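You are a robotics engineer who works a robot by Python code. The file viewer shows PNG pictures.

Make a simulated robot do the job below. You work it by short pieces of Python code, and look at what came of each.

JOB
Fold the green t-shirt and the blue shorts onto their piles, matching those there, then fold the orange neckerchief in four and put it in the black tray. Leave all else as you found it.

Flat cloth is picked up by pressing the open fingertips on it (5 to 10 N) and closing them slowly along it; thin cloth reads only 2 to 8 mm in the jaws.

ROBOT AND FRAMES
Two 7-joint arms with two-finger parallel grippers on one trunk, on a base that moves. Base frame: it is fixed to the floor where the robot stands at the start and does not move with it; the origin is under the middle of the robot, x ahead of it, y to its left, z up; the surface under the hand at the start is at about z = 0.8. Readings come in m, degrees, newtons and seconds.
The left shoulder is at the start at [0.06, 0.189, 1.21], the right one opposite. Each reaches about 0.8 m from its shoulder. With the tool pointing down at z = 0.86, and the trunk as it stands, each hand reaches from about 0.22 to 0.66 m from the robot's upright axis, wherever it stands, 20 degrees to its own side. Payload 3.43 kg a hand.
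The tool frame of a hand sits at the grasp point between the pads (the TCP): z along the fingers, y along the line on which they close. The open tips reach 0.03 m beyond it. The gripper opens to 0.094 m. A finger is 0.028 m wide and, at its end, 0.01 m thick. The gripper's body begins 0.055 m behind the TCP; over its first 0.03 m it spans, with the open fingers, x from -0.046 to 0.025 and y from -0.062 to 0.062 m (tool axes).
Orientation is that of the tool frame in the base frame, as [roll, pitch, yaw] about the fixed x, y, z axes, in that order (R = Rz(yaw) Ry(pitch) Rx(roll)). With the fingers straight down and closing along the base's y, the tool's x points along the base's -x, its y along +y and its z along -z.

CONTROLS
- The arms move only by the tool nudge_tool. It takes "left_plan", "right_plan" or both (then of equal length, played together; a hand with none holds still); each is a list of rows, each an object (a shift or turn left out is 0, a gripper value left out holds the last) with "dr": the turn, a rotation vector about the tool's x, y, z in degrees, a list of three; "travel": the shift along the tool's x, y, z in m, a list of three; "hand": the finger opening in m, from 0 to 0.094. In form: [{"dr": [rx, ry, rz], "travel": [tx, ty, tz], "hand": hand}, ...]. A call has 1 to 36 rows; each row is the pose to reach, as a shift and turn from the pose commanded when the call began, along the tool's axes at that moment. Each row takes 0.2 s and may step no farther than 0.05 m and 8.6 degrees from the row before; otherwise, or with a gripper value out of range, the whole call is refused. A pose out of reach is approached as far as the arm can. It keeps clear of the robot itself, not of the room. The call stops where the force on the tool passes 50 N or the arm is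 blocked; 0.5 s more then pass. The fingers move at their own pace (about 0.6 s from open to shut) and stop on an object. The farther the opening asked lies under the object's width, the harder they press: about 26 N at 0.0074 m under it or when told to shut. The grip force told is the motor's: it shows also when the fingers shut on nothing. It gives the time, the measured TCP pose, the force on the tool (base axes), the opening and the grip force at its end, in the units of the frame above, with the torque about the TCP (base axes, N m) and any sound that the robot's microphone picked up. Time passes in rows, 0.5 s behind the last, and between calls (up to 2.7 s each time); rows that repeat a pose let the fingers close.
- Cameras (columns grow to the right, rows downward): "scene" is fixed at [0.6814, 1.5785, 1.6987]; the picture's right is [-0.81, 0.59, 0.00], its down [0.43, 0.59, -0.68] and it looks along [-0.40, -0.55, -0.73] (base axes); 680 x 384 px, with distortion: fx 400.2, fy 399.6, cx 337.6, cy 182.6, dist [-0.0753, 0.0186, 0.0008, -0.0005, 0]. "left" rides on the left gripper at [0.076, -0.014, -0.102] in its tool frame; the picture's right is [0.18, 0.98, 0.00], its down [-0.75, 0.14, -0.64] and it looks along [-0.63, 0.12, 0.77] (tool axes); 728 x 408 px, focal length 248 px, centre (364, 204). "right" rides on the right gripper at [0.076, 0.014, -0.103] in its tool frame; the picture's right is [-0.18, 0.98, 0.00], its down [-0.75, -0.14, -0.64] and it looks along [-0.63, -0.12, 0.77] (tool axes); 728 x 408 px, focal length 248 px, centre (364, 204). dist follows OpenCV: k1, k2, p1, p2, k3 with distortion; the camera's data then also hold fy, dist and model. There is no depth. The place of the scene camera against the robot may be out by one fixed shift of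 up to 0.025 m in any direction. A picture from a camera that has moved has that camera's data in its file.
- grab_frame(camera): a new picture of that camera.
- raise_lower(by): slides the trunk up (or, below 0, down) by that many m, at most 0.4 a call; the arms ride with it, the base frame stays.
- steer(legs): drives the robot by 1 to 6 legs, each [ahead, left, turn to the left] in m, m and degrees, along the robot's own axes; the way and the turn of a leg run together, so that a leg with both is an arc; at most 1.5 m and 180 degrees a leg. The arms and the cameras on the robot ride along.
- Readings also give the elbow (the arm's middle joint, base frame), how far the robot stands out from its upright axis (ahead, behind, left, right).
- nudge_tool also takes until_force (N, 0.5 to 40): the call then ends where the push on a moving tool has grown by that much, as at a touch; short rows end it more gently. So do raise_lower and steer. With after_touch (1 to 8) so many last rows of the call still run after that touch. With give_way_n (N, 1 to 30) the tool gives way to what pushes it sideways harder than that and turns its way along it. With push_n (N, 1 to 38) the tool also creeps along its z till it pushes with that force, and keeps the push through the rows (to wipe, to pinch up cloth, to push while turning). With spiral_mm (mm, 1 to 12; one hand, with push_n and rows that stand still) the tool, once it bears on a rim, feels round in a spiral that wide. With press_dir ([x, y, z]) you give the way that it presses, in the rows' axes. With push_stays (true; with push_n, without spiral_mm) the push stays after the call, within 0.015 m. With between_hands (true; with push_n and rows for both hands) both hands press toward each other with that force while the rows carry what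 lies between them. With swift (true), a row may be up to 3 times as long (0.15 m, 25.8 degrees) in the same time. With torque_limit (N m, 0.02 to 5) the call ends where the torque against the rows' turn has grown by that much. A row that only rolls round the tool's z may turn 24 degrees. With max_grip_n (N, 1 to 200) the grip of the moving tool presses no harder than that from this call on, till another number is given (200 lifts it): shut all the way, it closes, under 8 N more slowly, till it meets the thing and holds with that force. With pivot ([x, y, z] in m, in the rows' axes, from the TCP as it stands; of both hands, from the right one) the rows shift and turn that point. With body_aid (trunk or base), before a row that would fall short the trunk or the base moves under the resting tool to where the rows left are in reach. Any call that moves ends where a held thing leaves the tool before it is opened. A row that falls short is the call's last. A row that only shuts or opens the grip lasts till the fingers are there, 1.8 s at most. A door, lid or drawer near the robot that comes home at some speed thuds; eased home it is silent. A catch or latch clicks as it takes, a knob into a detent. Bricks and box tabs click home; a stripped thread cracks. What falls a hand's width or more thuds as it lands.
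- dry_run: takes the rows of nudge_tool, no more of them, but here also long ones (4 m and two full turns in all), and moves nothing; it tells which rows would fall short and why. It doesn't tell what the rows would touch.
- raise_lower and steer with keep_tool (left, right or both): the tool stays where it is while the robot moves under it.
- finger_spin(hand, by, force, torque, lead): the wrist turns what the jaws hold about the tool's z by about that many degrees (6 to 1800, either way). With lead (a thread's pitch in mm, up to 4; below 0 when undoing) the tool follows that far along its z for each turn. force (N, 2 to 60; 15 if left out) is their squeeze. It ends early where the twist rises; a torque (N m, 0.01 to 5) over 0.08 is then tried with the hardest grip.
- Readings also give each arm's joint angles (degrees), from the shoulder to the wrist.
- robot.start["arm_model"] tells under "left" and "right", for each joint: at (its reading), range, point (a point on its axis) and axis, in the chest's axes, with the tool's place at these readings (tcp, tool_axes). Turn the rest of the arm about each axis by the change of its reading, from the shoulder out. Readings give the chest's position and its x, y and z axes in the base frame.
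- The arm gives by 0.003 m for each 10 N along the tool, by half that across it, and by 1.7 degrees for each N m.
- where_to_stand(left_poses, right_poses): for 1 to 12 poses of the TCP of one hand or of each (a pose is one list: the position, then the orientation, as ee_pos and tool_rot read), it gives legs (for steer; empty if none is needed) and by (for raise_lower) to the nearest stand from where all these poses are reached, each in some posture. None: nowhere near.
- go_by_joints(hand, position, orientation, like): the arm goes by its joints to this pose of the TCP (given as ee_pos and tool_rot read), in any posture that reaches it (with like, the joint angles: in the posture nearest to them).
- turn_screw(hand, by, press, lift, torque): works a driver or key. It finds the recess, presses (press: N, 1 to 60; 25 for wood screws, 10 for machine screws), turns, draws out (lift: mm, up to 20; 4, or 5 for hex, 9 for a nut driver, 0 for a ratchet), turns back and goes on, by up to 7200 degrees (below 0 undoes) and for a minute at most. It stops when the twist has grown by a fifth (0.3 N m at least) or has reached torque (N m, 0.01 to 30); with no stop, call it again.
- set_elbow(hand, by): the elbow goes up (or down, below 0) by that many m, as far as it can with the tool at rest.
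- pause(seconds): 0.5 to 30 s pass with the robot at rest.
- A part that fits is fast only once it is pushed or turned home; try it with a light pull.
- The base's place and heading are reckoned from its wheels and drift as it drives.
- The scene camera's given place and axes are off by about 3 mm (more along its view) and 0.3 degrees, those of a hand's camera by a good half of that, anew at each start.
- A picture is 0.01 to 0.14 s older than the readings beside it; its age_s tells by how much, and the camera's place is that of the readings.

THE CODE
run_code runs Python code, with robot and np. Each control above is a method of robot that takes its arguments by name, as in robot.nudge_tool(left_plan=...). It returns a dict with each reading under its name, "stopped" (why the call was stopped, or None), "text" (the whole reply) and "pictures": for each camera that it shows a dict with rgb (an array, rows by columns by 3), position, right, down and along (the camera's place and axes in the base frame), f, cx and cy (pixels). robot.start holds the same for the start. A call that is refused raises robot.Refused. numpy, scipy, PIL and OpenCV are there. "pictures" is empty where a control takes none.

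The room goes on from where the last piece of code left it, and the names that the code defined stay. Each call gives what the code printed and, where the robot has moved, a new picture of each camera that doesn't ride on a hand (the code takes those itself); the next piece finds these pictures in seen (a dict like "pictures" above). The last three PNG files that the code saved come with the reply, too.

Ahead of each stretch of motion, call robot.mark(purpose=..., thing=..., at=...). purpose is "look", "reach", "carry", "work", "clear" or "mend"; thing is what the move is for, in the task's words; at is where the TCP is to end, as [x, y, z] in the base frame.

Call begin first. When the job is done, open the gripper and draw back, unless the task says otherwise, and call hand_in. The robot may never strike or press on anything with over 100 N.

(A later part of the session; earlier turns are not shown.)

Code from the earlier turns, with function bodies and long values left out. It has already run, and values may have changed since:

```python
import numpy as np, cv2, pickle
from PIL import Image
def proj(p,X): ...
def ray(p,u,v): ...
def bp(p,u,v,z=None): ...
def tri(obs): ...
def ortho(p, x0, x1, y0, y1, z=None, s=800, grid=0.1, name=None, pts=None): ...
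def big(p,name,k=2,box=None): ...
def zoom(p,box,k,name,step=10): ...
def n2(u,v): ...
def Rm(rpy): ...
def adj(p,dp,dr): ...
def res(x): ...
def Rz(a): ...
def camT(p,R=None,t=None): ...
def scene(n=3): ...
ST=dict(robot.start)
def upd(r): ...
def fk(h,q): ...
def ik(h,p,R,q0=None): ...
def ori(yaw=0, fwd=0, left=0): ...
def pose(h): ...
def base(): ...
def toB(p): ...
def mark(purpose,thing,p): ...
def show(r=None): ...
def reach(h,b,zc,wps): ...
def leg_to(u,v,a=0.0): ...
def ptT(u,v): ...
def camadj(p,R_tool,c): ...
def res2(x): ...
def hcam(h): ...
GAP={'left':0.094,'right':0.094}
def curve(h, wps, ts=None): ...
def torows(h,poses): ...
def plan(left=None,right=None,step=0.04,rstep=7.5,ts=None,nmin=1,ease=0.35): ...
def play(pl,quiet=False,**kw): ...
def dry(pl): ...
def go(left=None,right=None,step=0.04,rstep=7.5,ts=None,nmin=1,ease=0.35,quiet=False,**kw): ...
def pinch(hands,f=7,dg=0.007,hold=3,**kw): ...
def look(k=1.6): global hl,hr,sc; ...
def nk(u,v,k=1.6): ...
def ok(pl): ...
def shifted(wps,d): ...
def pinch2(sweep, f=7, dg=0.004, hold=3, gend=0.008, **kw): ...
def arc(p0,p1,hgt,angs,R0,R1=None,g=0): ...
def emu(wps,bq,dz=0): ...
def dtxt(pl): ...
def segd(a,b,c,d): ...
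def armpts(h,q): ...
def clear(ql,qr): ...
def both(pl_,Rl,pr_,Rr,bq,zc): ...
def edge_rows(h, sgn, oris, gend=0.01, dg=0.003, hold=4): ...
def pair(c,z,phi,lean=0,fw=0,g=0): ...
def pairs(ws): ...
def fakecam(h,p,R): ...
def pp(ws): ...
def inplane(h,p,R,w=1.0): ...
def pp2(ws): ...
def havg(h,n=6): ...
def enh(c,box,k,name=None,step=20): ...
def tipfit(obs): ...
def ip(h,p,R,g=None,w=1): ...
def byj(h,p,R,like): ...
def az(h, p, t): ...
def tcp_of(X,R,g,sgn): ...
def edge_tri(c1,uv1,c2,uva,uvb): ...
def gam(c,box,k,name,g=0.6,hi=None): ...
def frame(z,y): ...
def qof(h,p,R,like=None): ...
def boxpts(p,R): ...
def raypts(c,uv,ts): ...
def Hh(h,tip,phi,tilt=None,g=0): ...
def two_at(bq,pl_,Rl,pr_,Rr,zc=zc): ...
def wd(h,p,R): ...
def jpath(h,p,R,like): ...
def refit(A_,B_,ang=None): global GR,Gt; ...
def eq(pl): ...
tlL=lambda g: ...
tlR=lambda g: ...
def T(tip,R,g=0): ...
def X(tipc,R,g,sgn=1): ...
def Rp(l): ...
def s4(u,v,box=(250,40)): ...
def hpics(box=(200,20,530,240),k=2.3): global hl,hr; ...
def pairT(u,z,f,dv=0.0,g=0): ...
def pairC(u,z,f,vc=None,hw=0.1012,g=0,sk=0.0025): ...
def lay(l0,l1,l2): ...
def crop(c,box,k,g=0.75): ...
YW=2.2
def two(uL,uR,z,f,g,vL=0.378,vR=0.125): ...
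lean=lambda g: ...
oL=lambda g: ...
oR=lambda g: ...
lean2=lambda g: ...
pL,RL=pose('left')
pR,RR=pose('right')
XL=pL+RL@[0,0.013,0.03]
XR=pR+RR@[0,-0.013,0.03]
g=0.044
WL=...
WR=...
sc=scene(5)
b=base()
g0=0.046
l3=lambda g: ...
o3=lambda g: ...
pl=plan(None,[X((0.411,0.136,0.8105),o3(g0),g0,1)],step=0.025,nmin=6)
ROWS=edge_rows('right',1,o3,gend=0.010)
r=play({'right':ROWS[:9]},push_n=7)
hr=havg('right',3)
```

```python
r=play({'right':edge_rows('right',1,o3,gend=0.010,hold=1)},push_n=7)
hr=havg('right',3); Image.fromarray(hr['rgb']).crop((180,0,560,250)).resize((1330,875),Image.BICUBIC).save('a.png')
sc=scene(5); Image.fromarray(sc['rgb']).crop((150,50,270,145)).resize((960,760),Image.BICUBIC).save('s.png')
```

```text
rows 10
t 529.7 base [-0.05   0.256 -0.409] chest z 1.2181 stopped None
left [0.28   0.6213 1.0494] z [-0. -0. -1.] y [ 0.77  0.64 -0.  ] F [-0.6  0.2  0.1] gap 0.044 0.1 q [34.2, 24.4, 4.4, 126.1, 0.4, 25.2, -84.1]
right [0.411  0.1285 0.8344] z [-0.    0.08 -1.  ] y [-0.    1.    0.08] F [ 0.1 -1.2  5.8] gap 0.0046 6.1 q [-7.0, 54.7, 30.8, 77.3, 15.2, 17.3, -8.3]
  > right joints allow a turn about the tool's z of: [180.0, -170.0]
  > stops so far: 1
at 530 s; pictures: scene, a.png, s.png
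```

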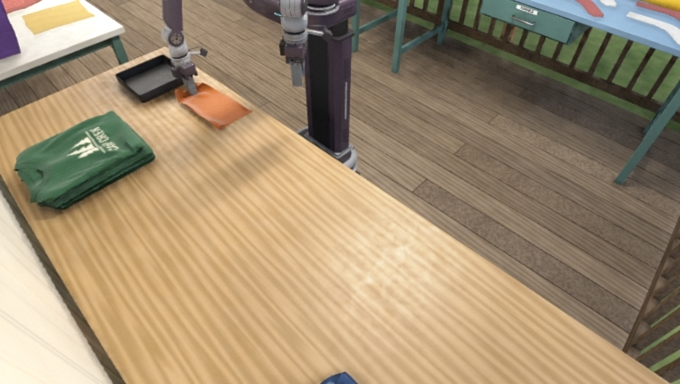

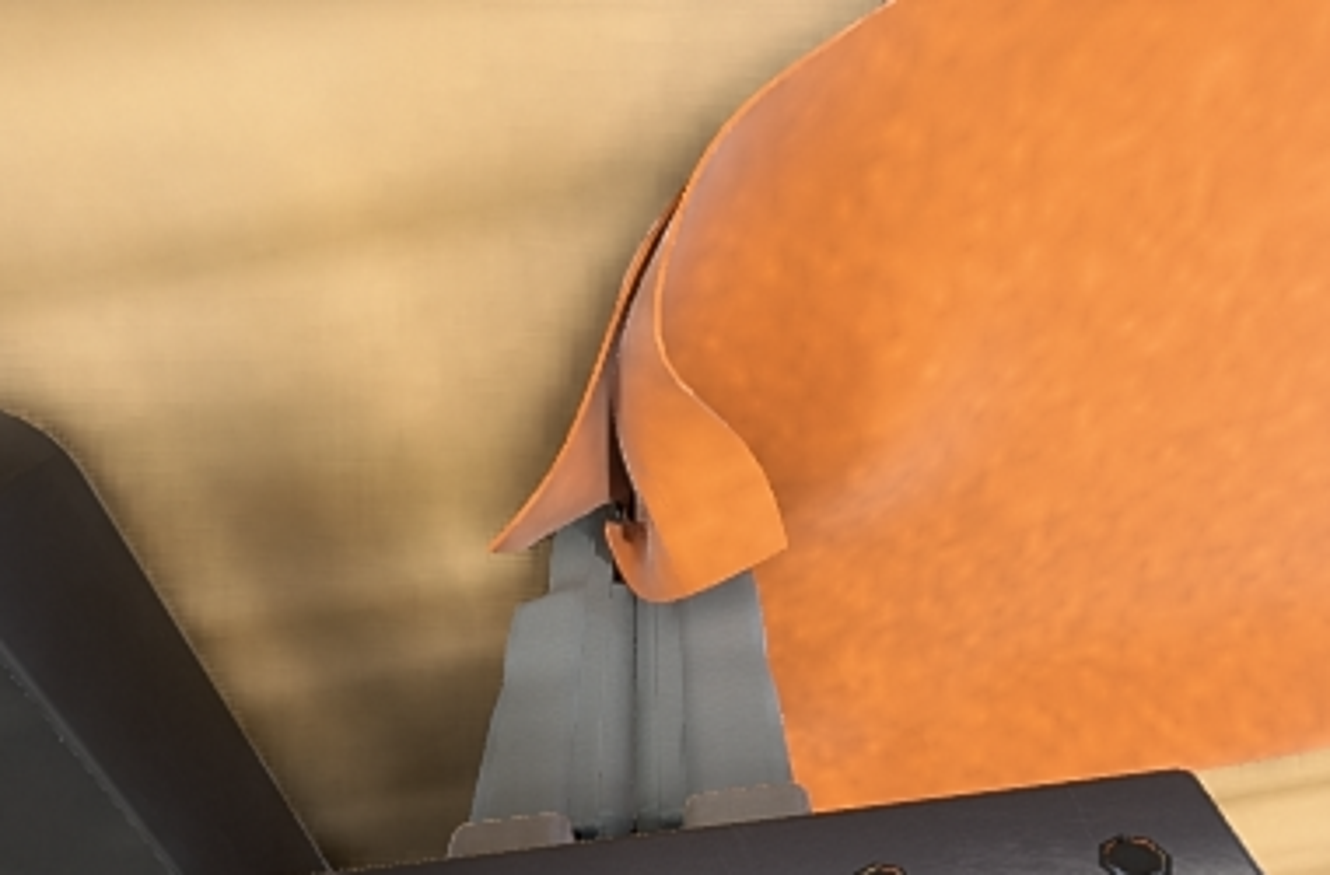

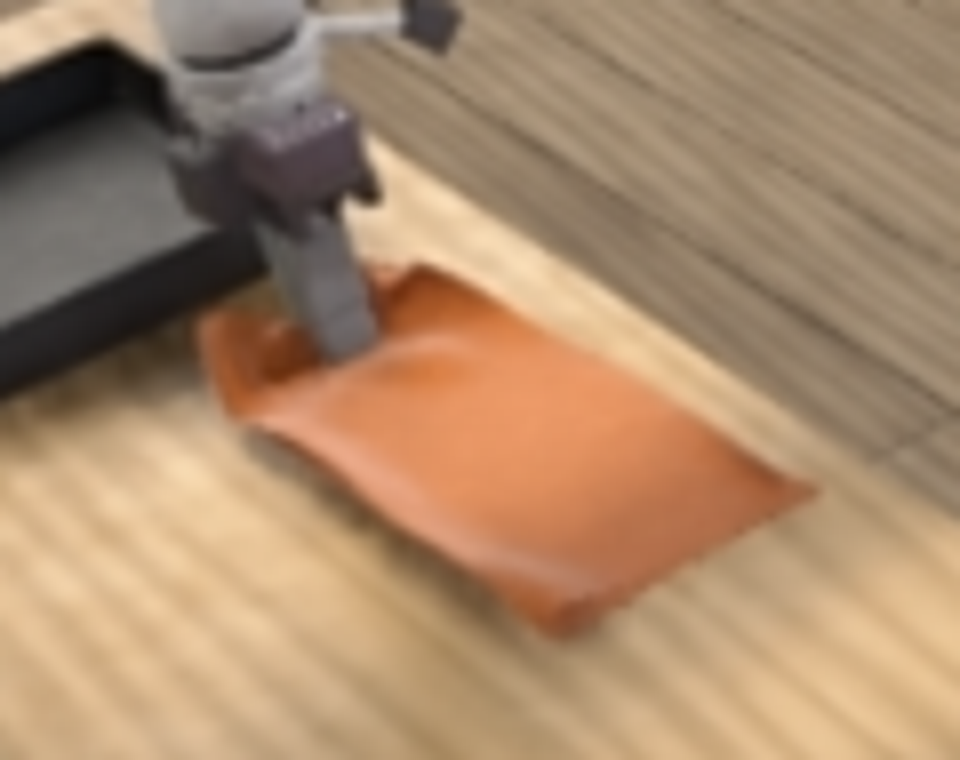

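```python
mark('work','orange neckerchief',(0.397,0.348,0.84))
GAP['right']=0
W=[T((0.410,0.162,0.848),ori(0,0,3)),T((0.407,0.215,0.886),ori(1,0,0)),T((0.403,0.275,0.886),ori(2,0,-3))]
pl=plan(None,W,step=0.018)
if ok(pl): play(pl)
hr=havg('right',3); Image.fromarray(hr['rgb']).crop((180,0,600,250)).resize((1260,750),Image.BICUBIC).save('a.png')
sc=scene(5); Image.fromarray(sc['rgb']).crop((150,50,270,145)).resize((960,760),Image.BICUBIC).save('s.png')
ortho(hr,0.28,0.55,0.15,0.45,z=0.805,s=2500,grid=0.05,name='b.png')
```

```text
rows 15
t 533.1 base [-0.05   0.256 -0.409] chest z 1.2182 stopped None
left [0.2802 0.6217 1.0492] z [-0. -0. -1.] y [ 0.77  0.64 -0.  ] F [-0.5  0.4  0. ] gap 0.044 0.0 q [34.2, 24.3, 4.4, 126.2, 0.3, 25.1, -84.1]
right [0.4014 0.2768 0.9145] z [ 0.   -0.05 -1.  ] y [-0.03  1.   -0.05] F [ 0.  -0.5 -0.6] gap 0.0024 25.7 q [-29.8, 49.1, 23.1, 78.1, -4.6, 30.7, 31.4]
  > right joints allow a turn about the tool's z of: [140.0, -200.0]
  > stops so far: 1
at 533 s; pictures: scene, a.png, s.png, b.png
```

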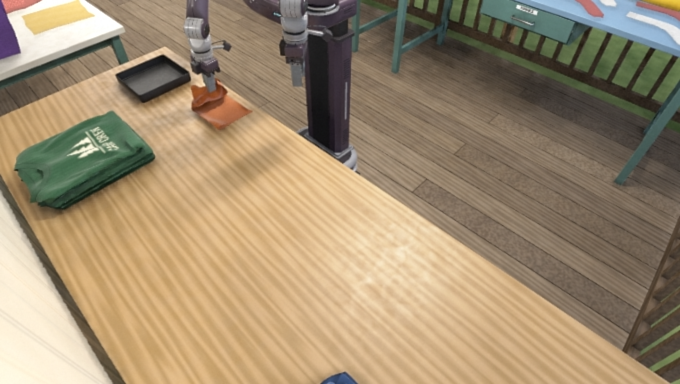

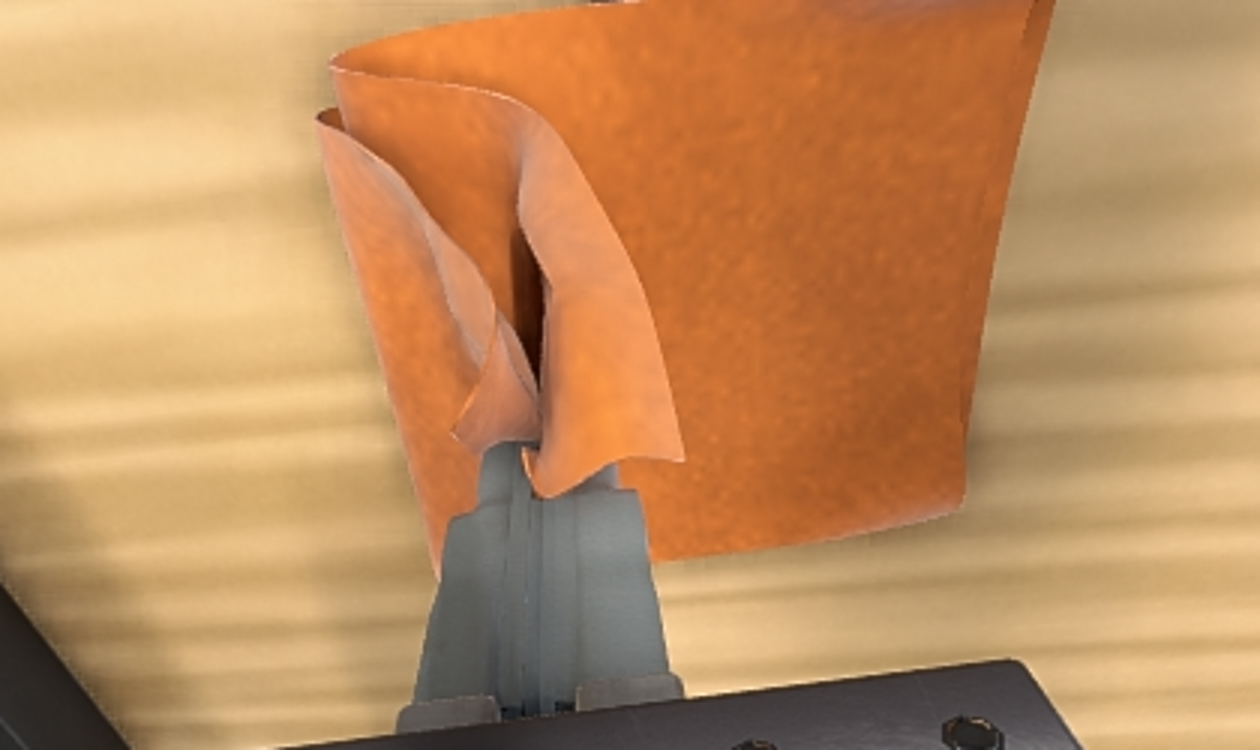

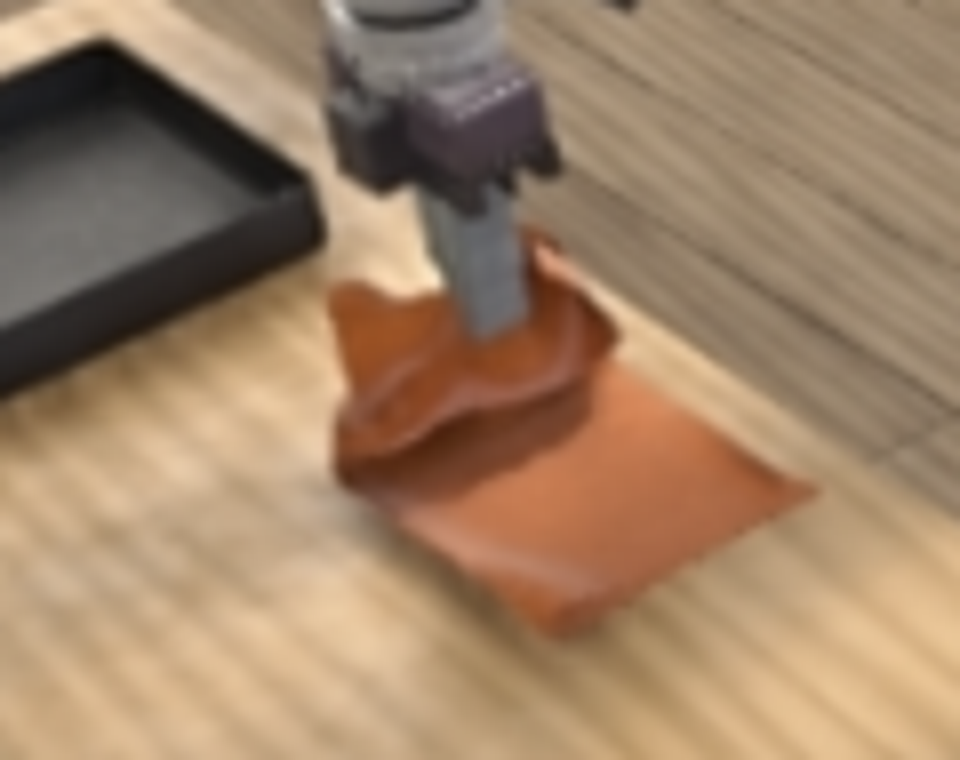

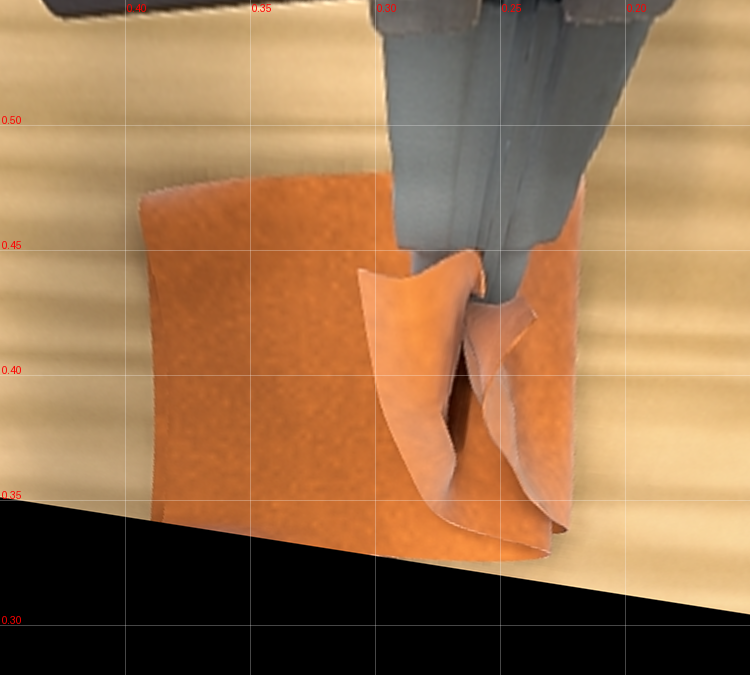

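```python
W=[T((0.400,0.322,0.856),ori(2,0,-5)),T((0.399,0.347,0.8125),ori(2,0,-6))]
pl=plan(None,W,step=0.016)
if ok(pl): play(pl)
hr=havg('right',3); Image.fromarray(hr['rgb']).crop((150,0,570,250)).resize((1260,750),Image.BICUBIC).save('a.png')
sc=scene(5); Image.fromarray(sc['rgb']).crop((170,60,270,145)).resize((1000,850),Image.BICUBIC).save('s.png')
```

```text
rows 9
t 535.5 base [-0.05   0.256 -0.409] chest z 1.2182 stopped None
left [0.2801 0.6214 1.0492] z [-0. -0. -1.] y [ 0.77  0.64 -0.  ] F [-0.4  0.2  0.1] gap 0.044 0.0 q [34.1, 24.3, 4.4, 126.2, 0.3, 25.1, -84.0]
right [0.3991 0.3493 0.8429] z [-0.   -0.11 -0.99] y [-0.03  0.99 -0.11] F [-0.6 -0.4  1.9] gap 0.0024 25.8 q [-38.5, 69.4, 17.0, 58.7, -7.5, 38.9, 42.0]
  > right joints allow a turn about the tool's z of: [130.0, -210.0]
  > stops so far: 1
at 536 s; pictures: scene, a.png, s.png
```

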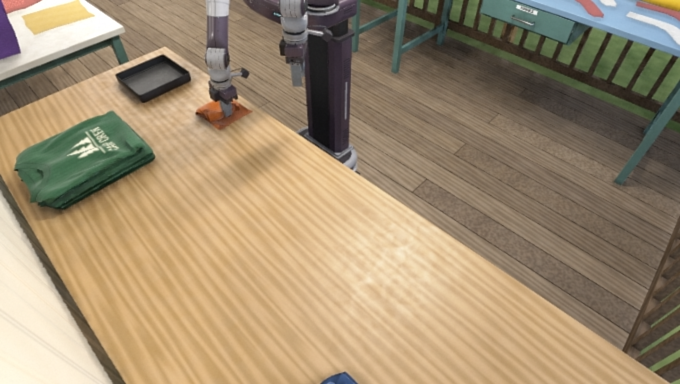

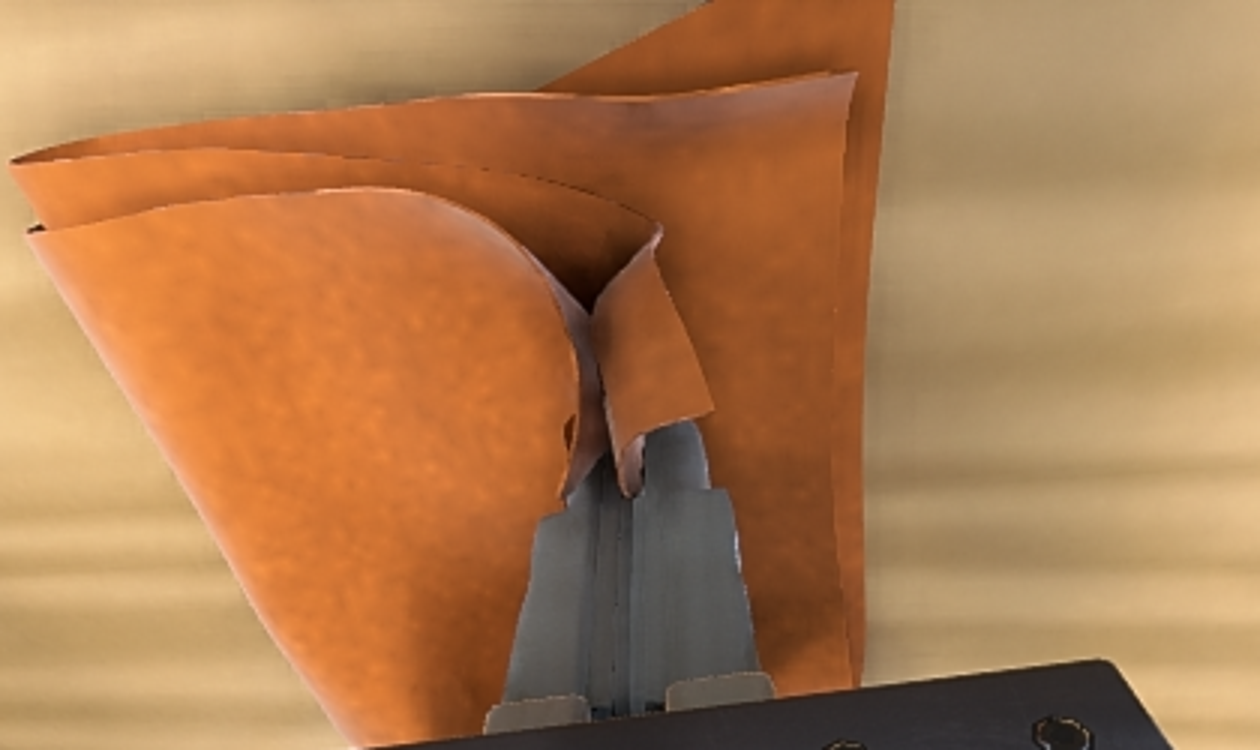

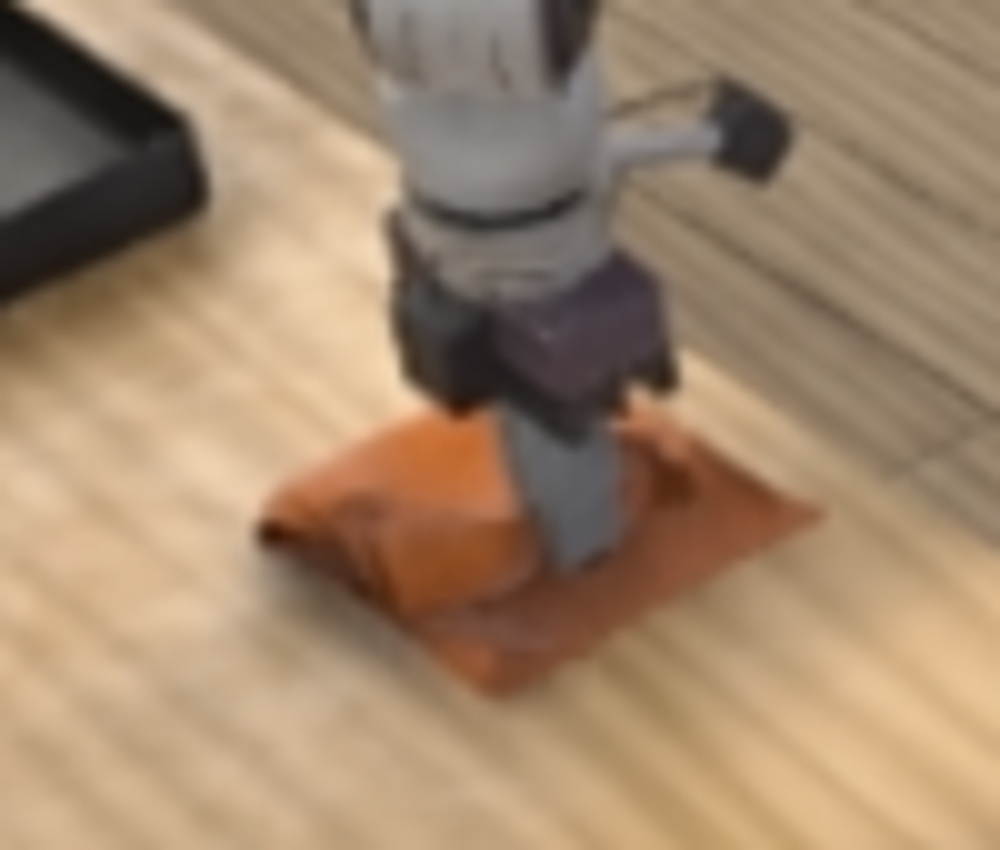

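```python
mark('clear','orange neckerchief',(0.40,0.39,0.90))
p,R=pose('right'); Xc=p+R@[0,-0.001,0.03]; print(Xc)
GAP['right']=0.002
pl=plan(None,[X(Xc+[0,0.004,0.001],ori(2,0,0),0.046,-1)],nmin=5,ease=0)
if ok(pl): play(pl)
hr=havg('right',3); Image.fromarray(hr['rgb']).crop((130,0,550,250)).resize((1260,750),Image.BICUBIC).save('a.png')
sc=scene(5); Image.fromarray(sc['rgb']).crop((170,60,270,145)).resize((1000,850),Image.BICUBIC).save('s.png')
```

```text
[0.39905671 0.34507961 0.81317653]
rows 5
t 537.1 base [-0.05   0.256 -0.409] chest z 1.2182 stopped None
left [0.2802 0.6215 1.0492] z [-0. -0. -1.] y [ 0.77  0.64 -0.  ] F [-0.3  0.1  0.1] gap 0.044 0.1 q [34.1, 24.3, 4.4, 126.2, 0.3, 25.1, -84.0]
right [0.3983 0.3725 0.8427] z [ 0.   -0.01 -1.  ] y [-0.04  1.   -0.01] F [-0.1 -0.2 -0.3] gap 0.0462 0.2 q [-38.8, 69.1, 17.3, 58.6, -0.4, 35.1, 36.4]
  > right joints allow a turn about the tool's z of: [130.0, -200.0]
  > stops so far: 1
at 537 s; pictures: scene, a.png, s.png
```

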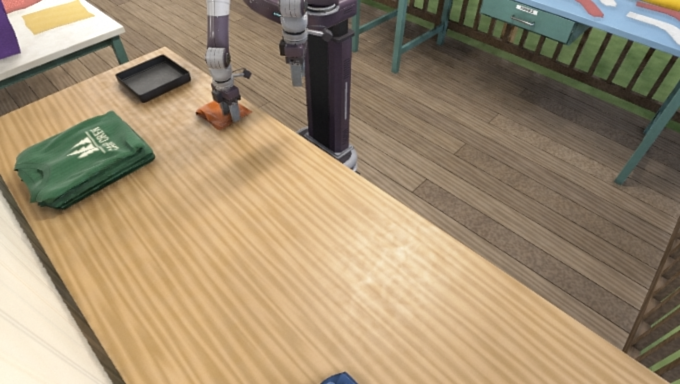

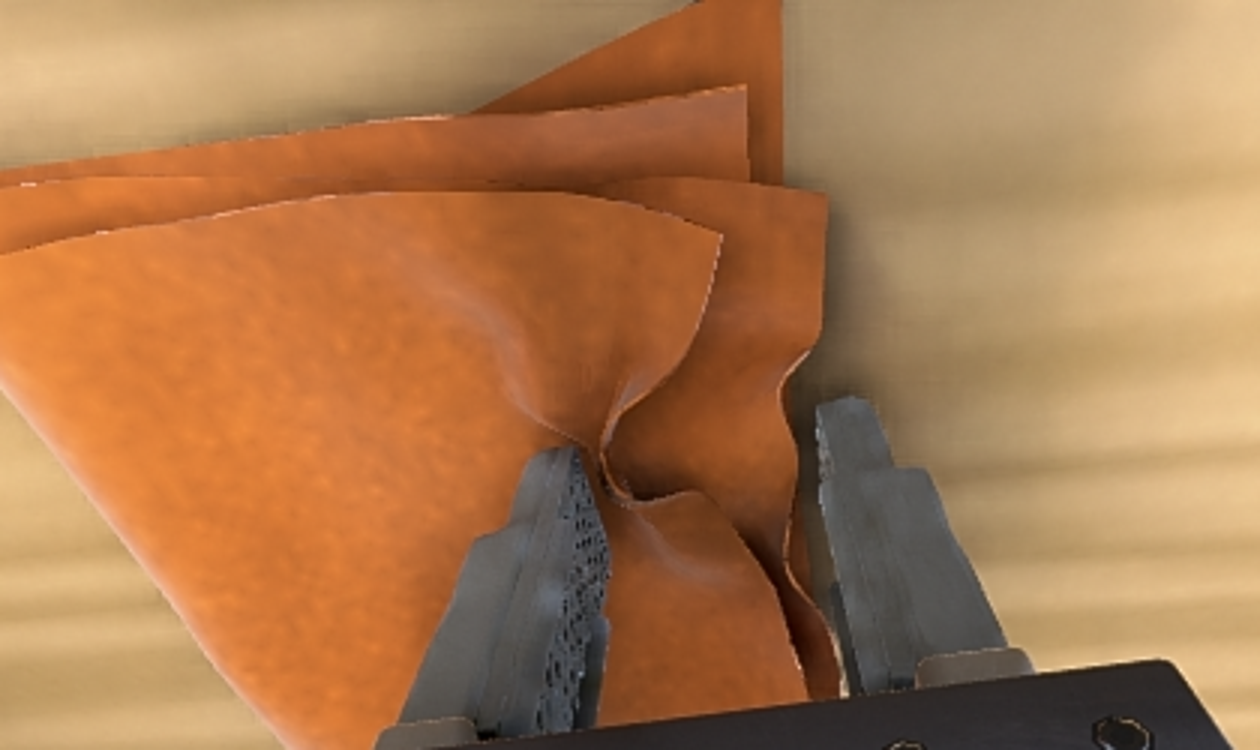

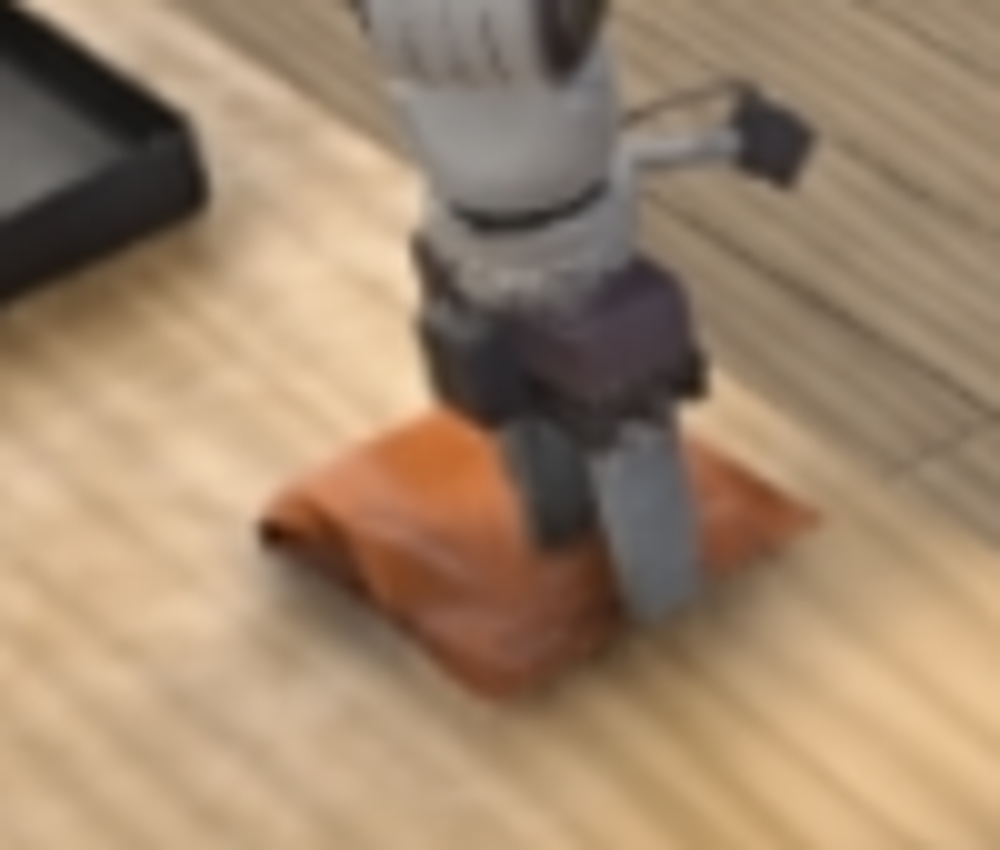

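```python
p,R=pose('right'); Xc=p+R@[0,-0.023,0.03]; print(Xc)
W=[X(Xc+[0,0.018,0.0],ori(2,0,0),0.046,-1),X(Xc+[0,0.04,0.004],ori(2,0,0),0.046,-1),X(Xc+[0,0.042,0.04],ori(2,0,0),0.046,-1)]
pl=plan(None,W,step=0.014,ease=0.2)
if ok(pl): play(pl,quiet=True)
mark('reach','orange neckerchief',(0.405,0.258,0.836))
pl=plan(None,[T((0.40,0.35,0.89),ori(2,0,0),0.05),T((0.402,0.262,0.885),ori(1,0,0),0.054)],step=0.03)
if ok(pl): play(pl)
hr=havg('right',4); Image.fromarray(hr['rgb']).crop((230,0,650,250)).resize((1260,750),Image.BICUBIC).save('a.png')
sc=scene(5); Image.fromarray(sc['rgb']).crop((170,60,270,145)).resize((1000,850),Image.BICUBIC).save('s.png')
ortho(hr,0.28,0.55,0.15,0.45,z=0.808,s=2500,grid=0.05,name='b.png')
```

```text
[0.39914312 0.34935469 0.81282084]
rows 7
t 541.1 base [-0.05   0.256 -0.409] chest z 1.2182 stopped None
left [0.2801 0.6217 1.0491] z [-0. -0. -1.] y [ 0.77  0.64 -0.  ] F [-0.3  0.3  0. ] gap 0.044 0.1 q [34.2, 24.3, 4.4, 126.2, 0.4, 25.1, -84.2]
right [0.401  0.2625 0.9148] z [-0. -0. -1.] y [-0.02  1.   -0.  ] F [ 0.1  0.3 -0.2] gap 0.0543 0.2 q [-27.1, 46.9, 25.2, 79.5, -0.1, 28.6, 25.7]
  > right joints allow a turn about the tool's z of: [140.0, -190.0]
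  > stops so far: 1
at 541 s; pictures: scene, a.png, s.png, b.png
```

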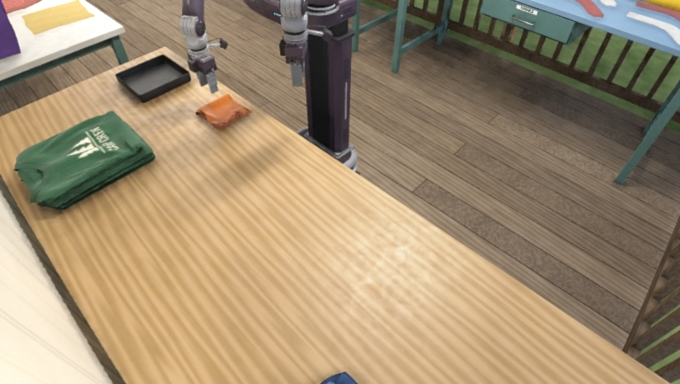

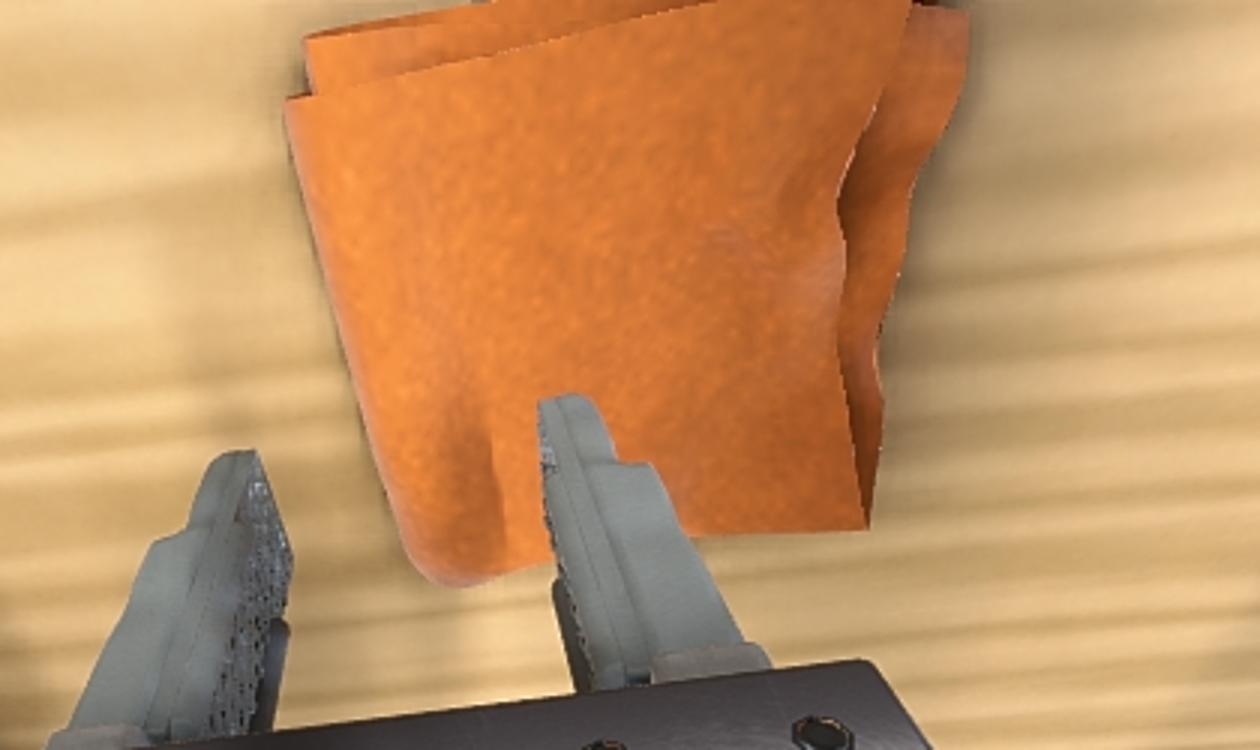

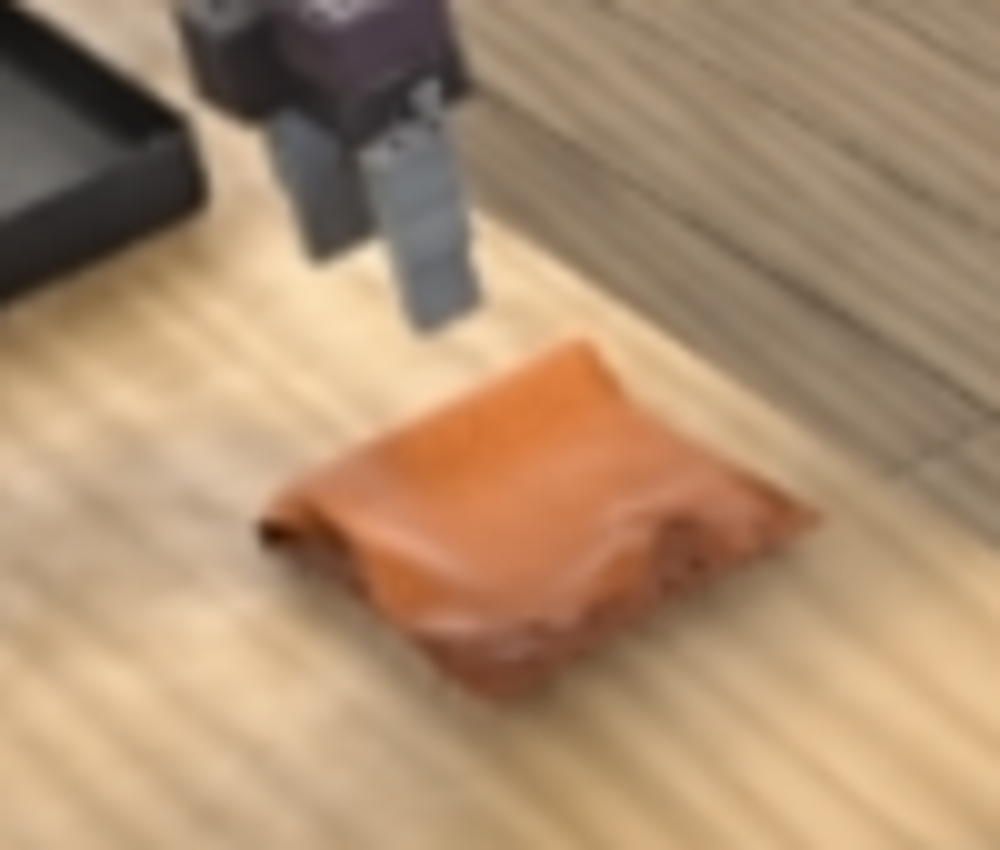

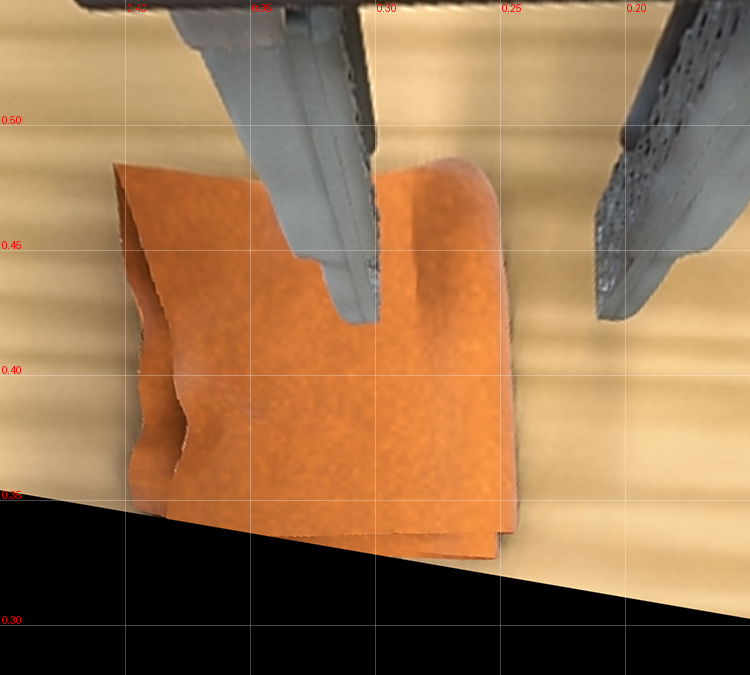

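```python
g0=0.044
l4=lambda g: min(6,np.degrees(np.arcsin(0.0018/(g+0.003))))
o4=lambda g: ori(-1,0,l4(g))
pl=plan(None,[X((0.405,0.2845,0.813),o4(g0),g0,1)],step=0.022,nmin=6)
if ok(pl): play(pl,quiet=True)
r=play({'right':edge_rows('right',1,o4,gend=0.010)},push_n=7)
hr=havg('right',3); Image.fromarray(hr['rgb']).crop((200,0,620,250)).resize((1260,750),Image.BICUBIC).save('a.png')
sc=scene(5); Image.fromarray(sc['rgb']).crop((170,60,270,145)).resize((1000,850),Image.BICUBIC).save('s.png')
```

```text
rows 17
t 546.3 base [-0.05   0.256 -0.409] chest z 1.2182 stopped None
left [0.2798 0.6214 1.0494] z [-0. -0. -1.] y [ 0.77  0.64 -0.  ] F [-0.4  0.2  0.1] gap 0.044 0.0 q [34.2, 24.4, 4.4, 126.1, 0.3, 25.2, -84.1]
right [0.4064 0.2768 0.8352] z [ 0.    0.11 -0.99] y [0.02 0.99 0.11] F [-0.8 -1.7  6.9] gap 0.0059 4.9 q [-25.9, 59.5, 27.3, 69.6, 15.4, 21.6, 12.4]
  > right joints allow a turn about the tool's z of: [160.0, -190.0]
  > stops so far: 1
at 546 s; pictures: scene, a.png, s.png
```

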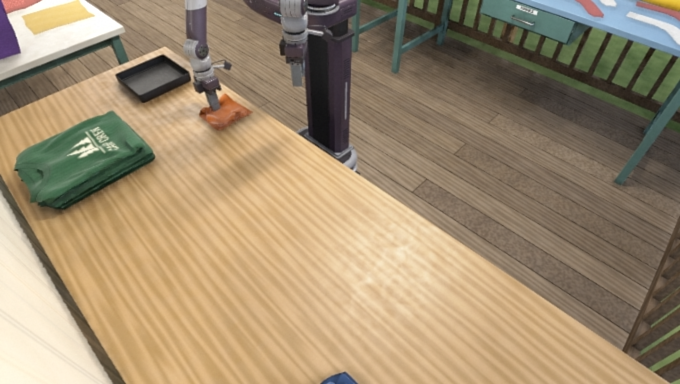

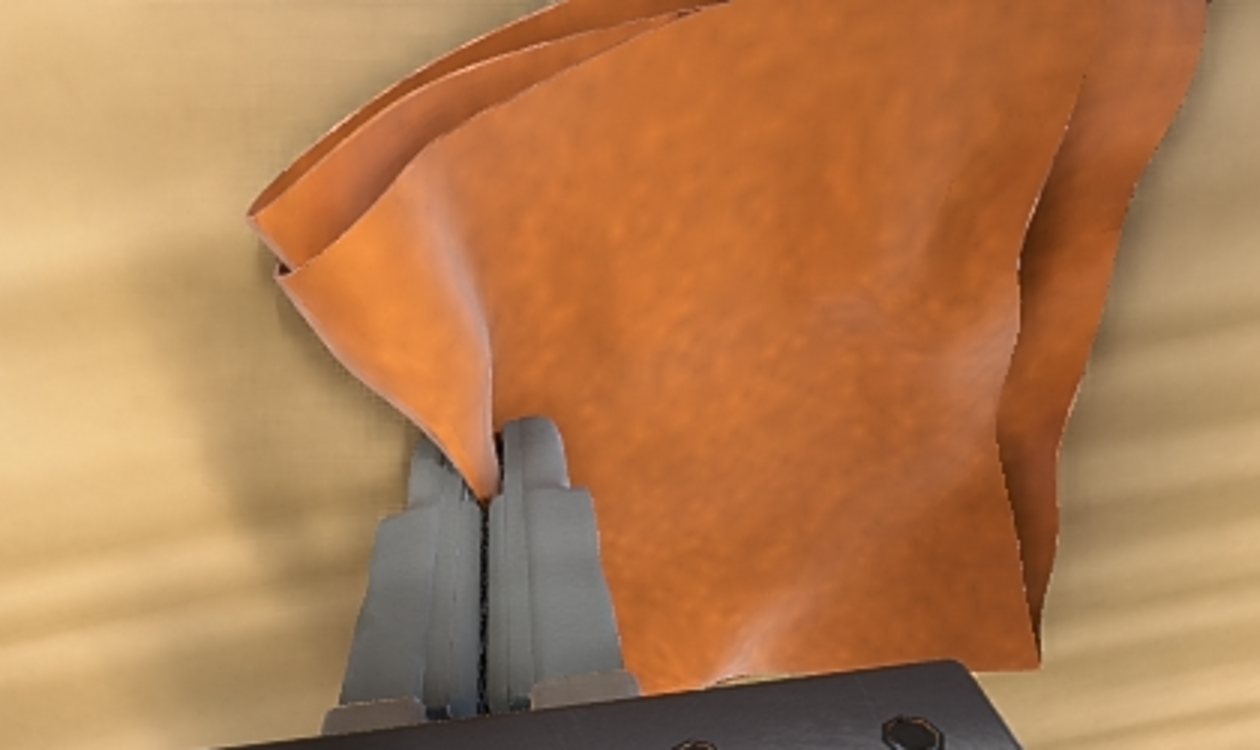

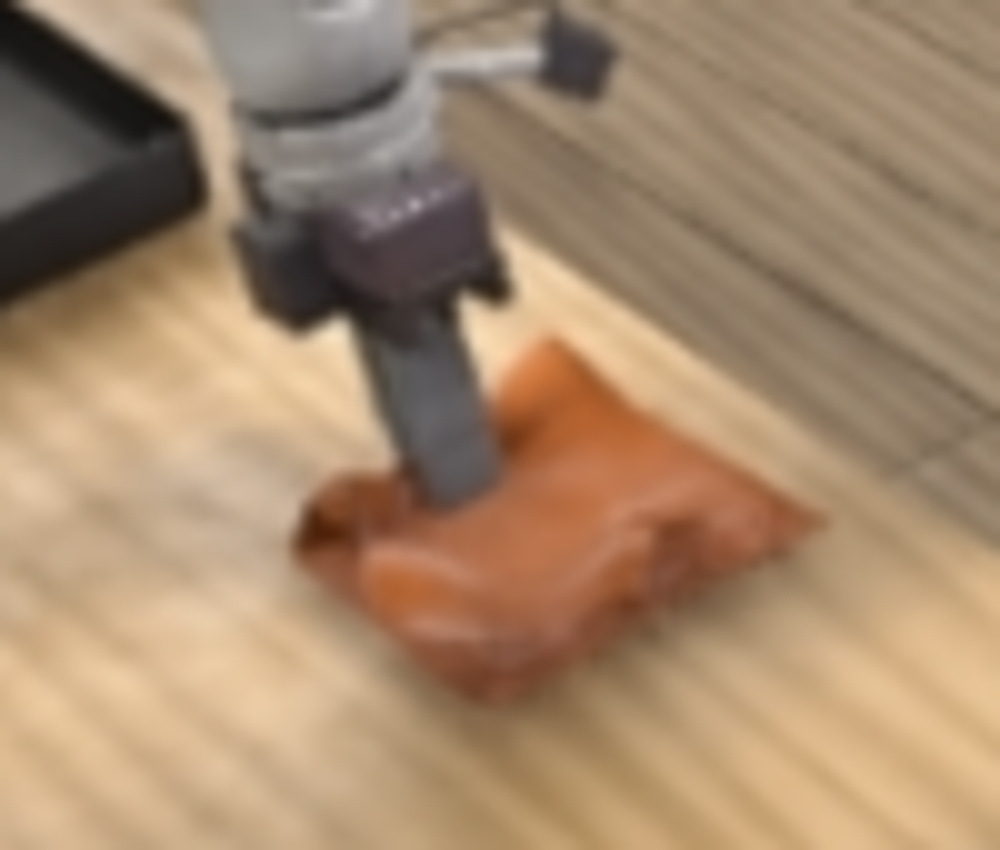

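```python
mark('carry','orange neckerchief',(0.468,-0.10,0.845))
GAP['right']=0
W=[T((0.406,0.281,0.816),ori(-1,0,6)),T((0.408,0.283,0.875),ori(-1,0,8)),T((0.425,0.225,0.955),ori(-1,0,10)),T((0.455,0.09,0.972),ori(-1,0,12)),T((0.467,0.0,0.962),ori(-1,0,12))]
pl=plan(None,W,step=0.024,ts=np.array([2.5,6,10,15,19.]),nmin=22)
if ok(pl): play(pl)
hr=havg('right',3); Image.fromarray(hr['rgb']).resize((1456,816),Image.BICUBIC).save('a.png')
sc=scene(5); Image.fromarray(sc['rgb']).crop((105,10,225,115)).resize((1080,945),Image.BICUBIC).save('s.png')
ortho(hr,0.3,0.65,-0.25,0.15,z=0.807,s=2200,grid=0.05,name='b.png')
```

```text
rows 32
t 553.2 base [-0.05   0.256 -0.409] chest z 1.2181 stopped None
left [0.2802 0.6207 1.0494] z [-0. -0. -1.] y [ 0.77  0.64 -0.  ] F [-0.4 -0.   0.3] gap 0.044 0.1 q [34.3, 24.3, 4.4, 126.2, 0.4, 25.1, -84.2]
right [ 0.4659 -0.0076  0.9879] z [-0.    0.2  -0.98] y [0.01 0.98 0.2 ] F [ 0.   0.  -0.3] gap 0.0026 26.3 q [13.7, 42.1, 23.3, 73.5, 16.1, 45.2, -25.4]
  > right joints allow a turn about the tool's z of: [190.0, -140.0]
  > stops so far: 1
at 556 s; pictures: scene, a.png, s.png, b.png
```

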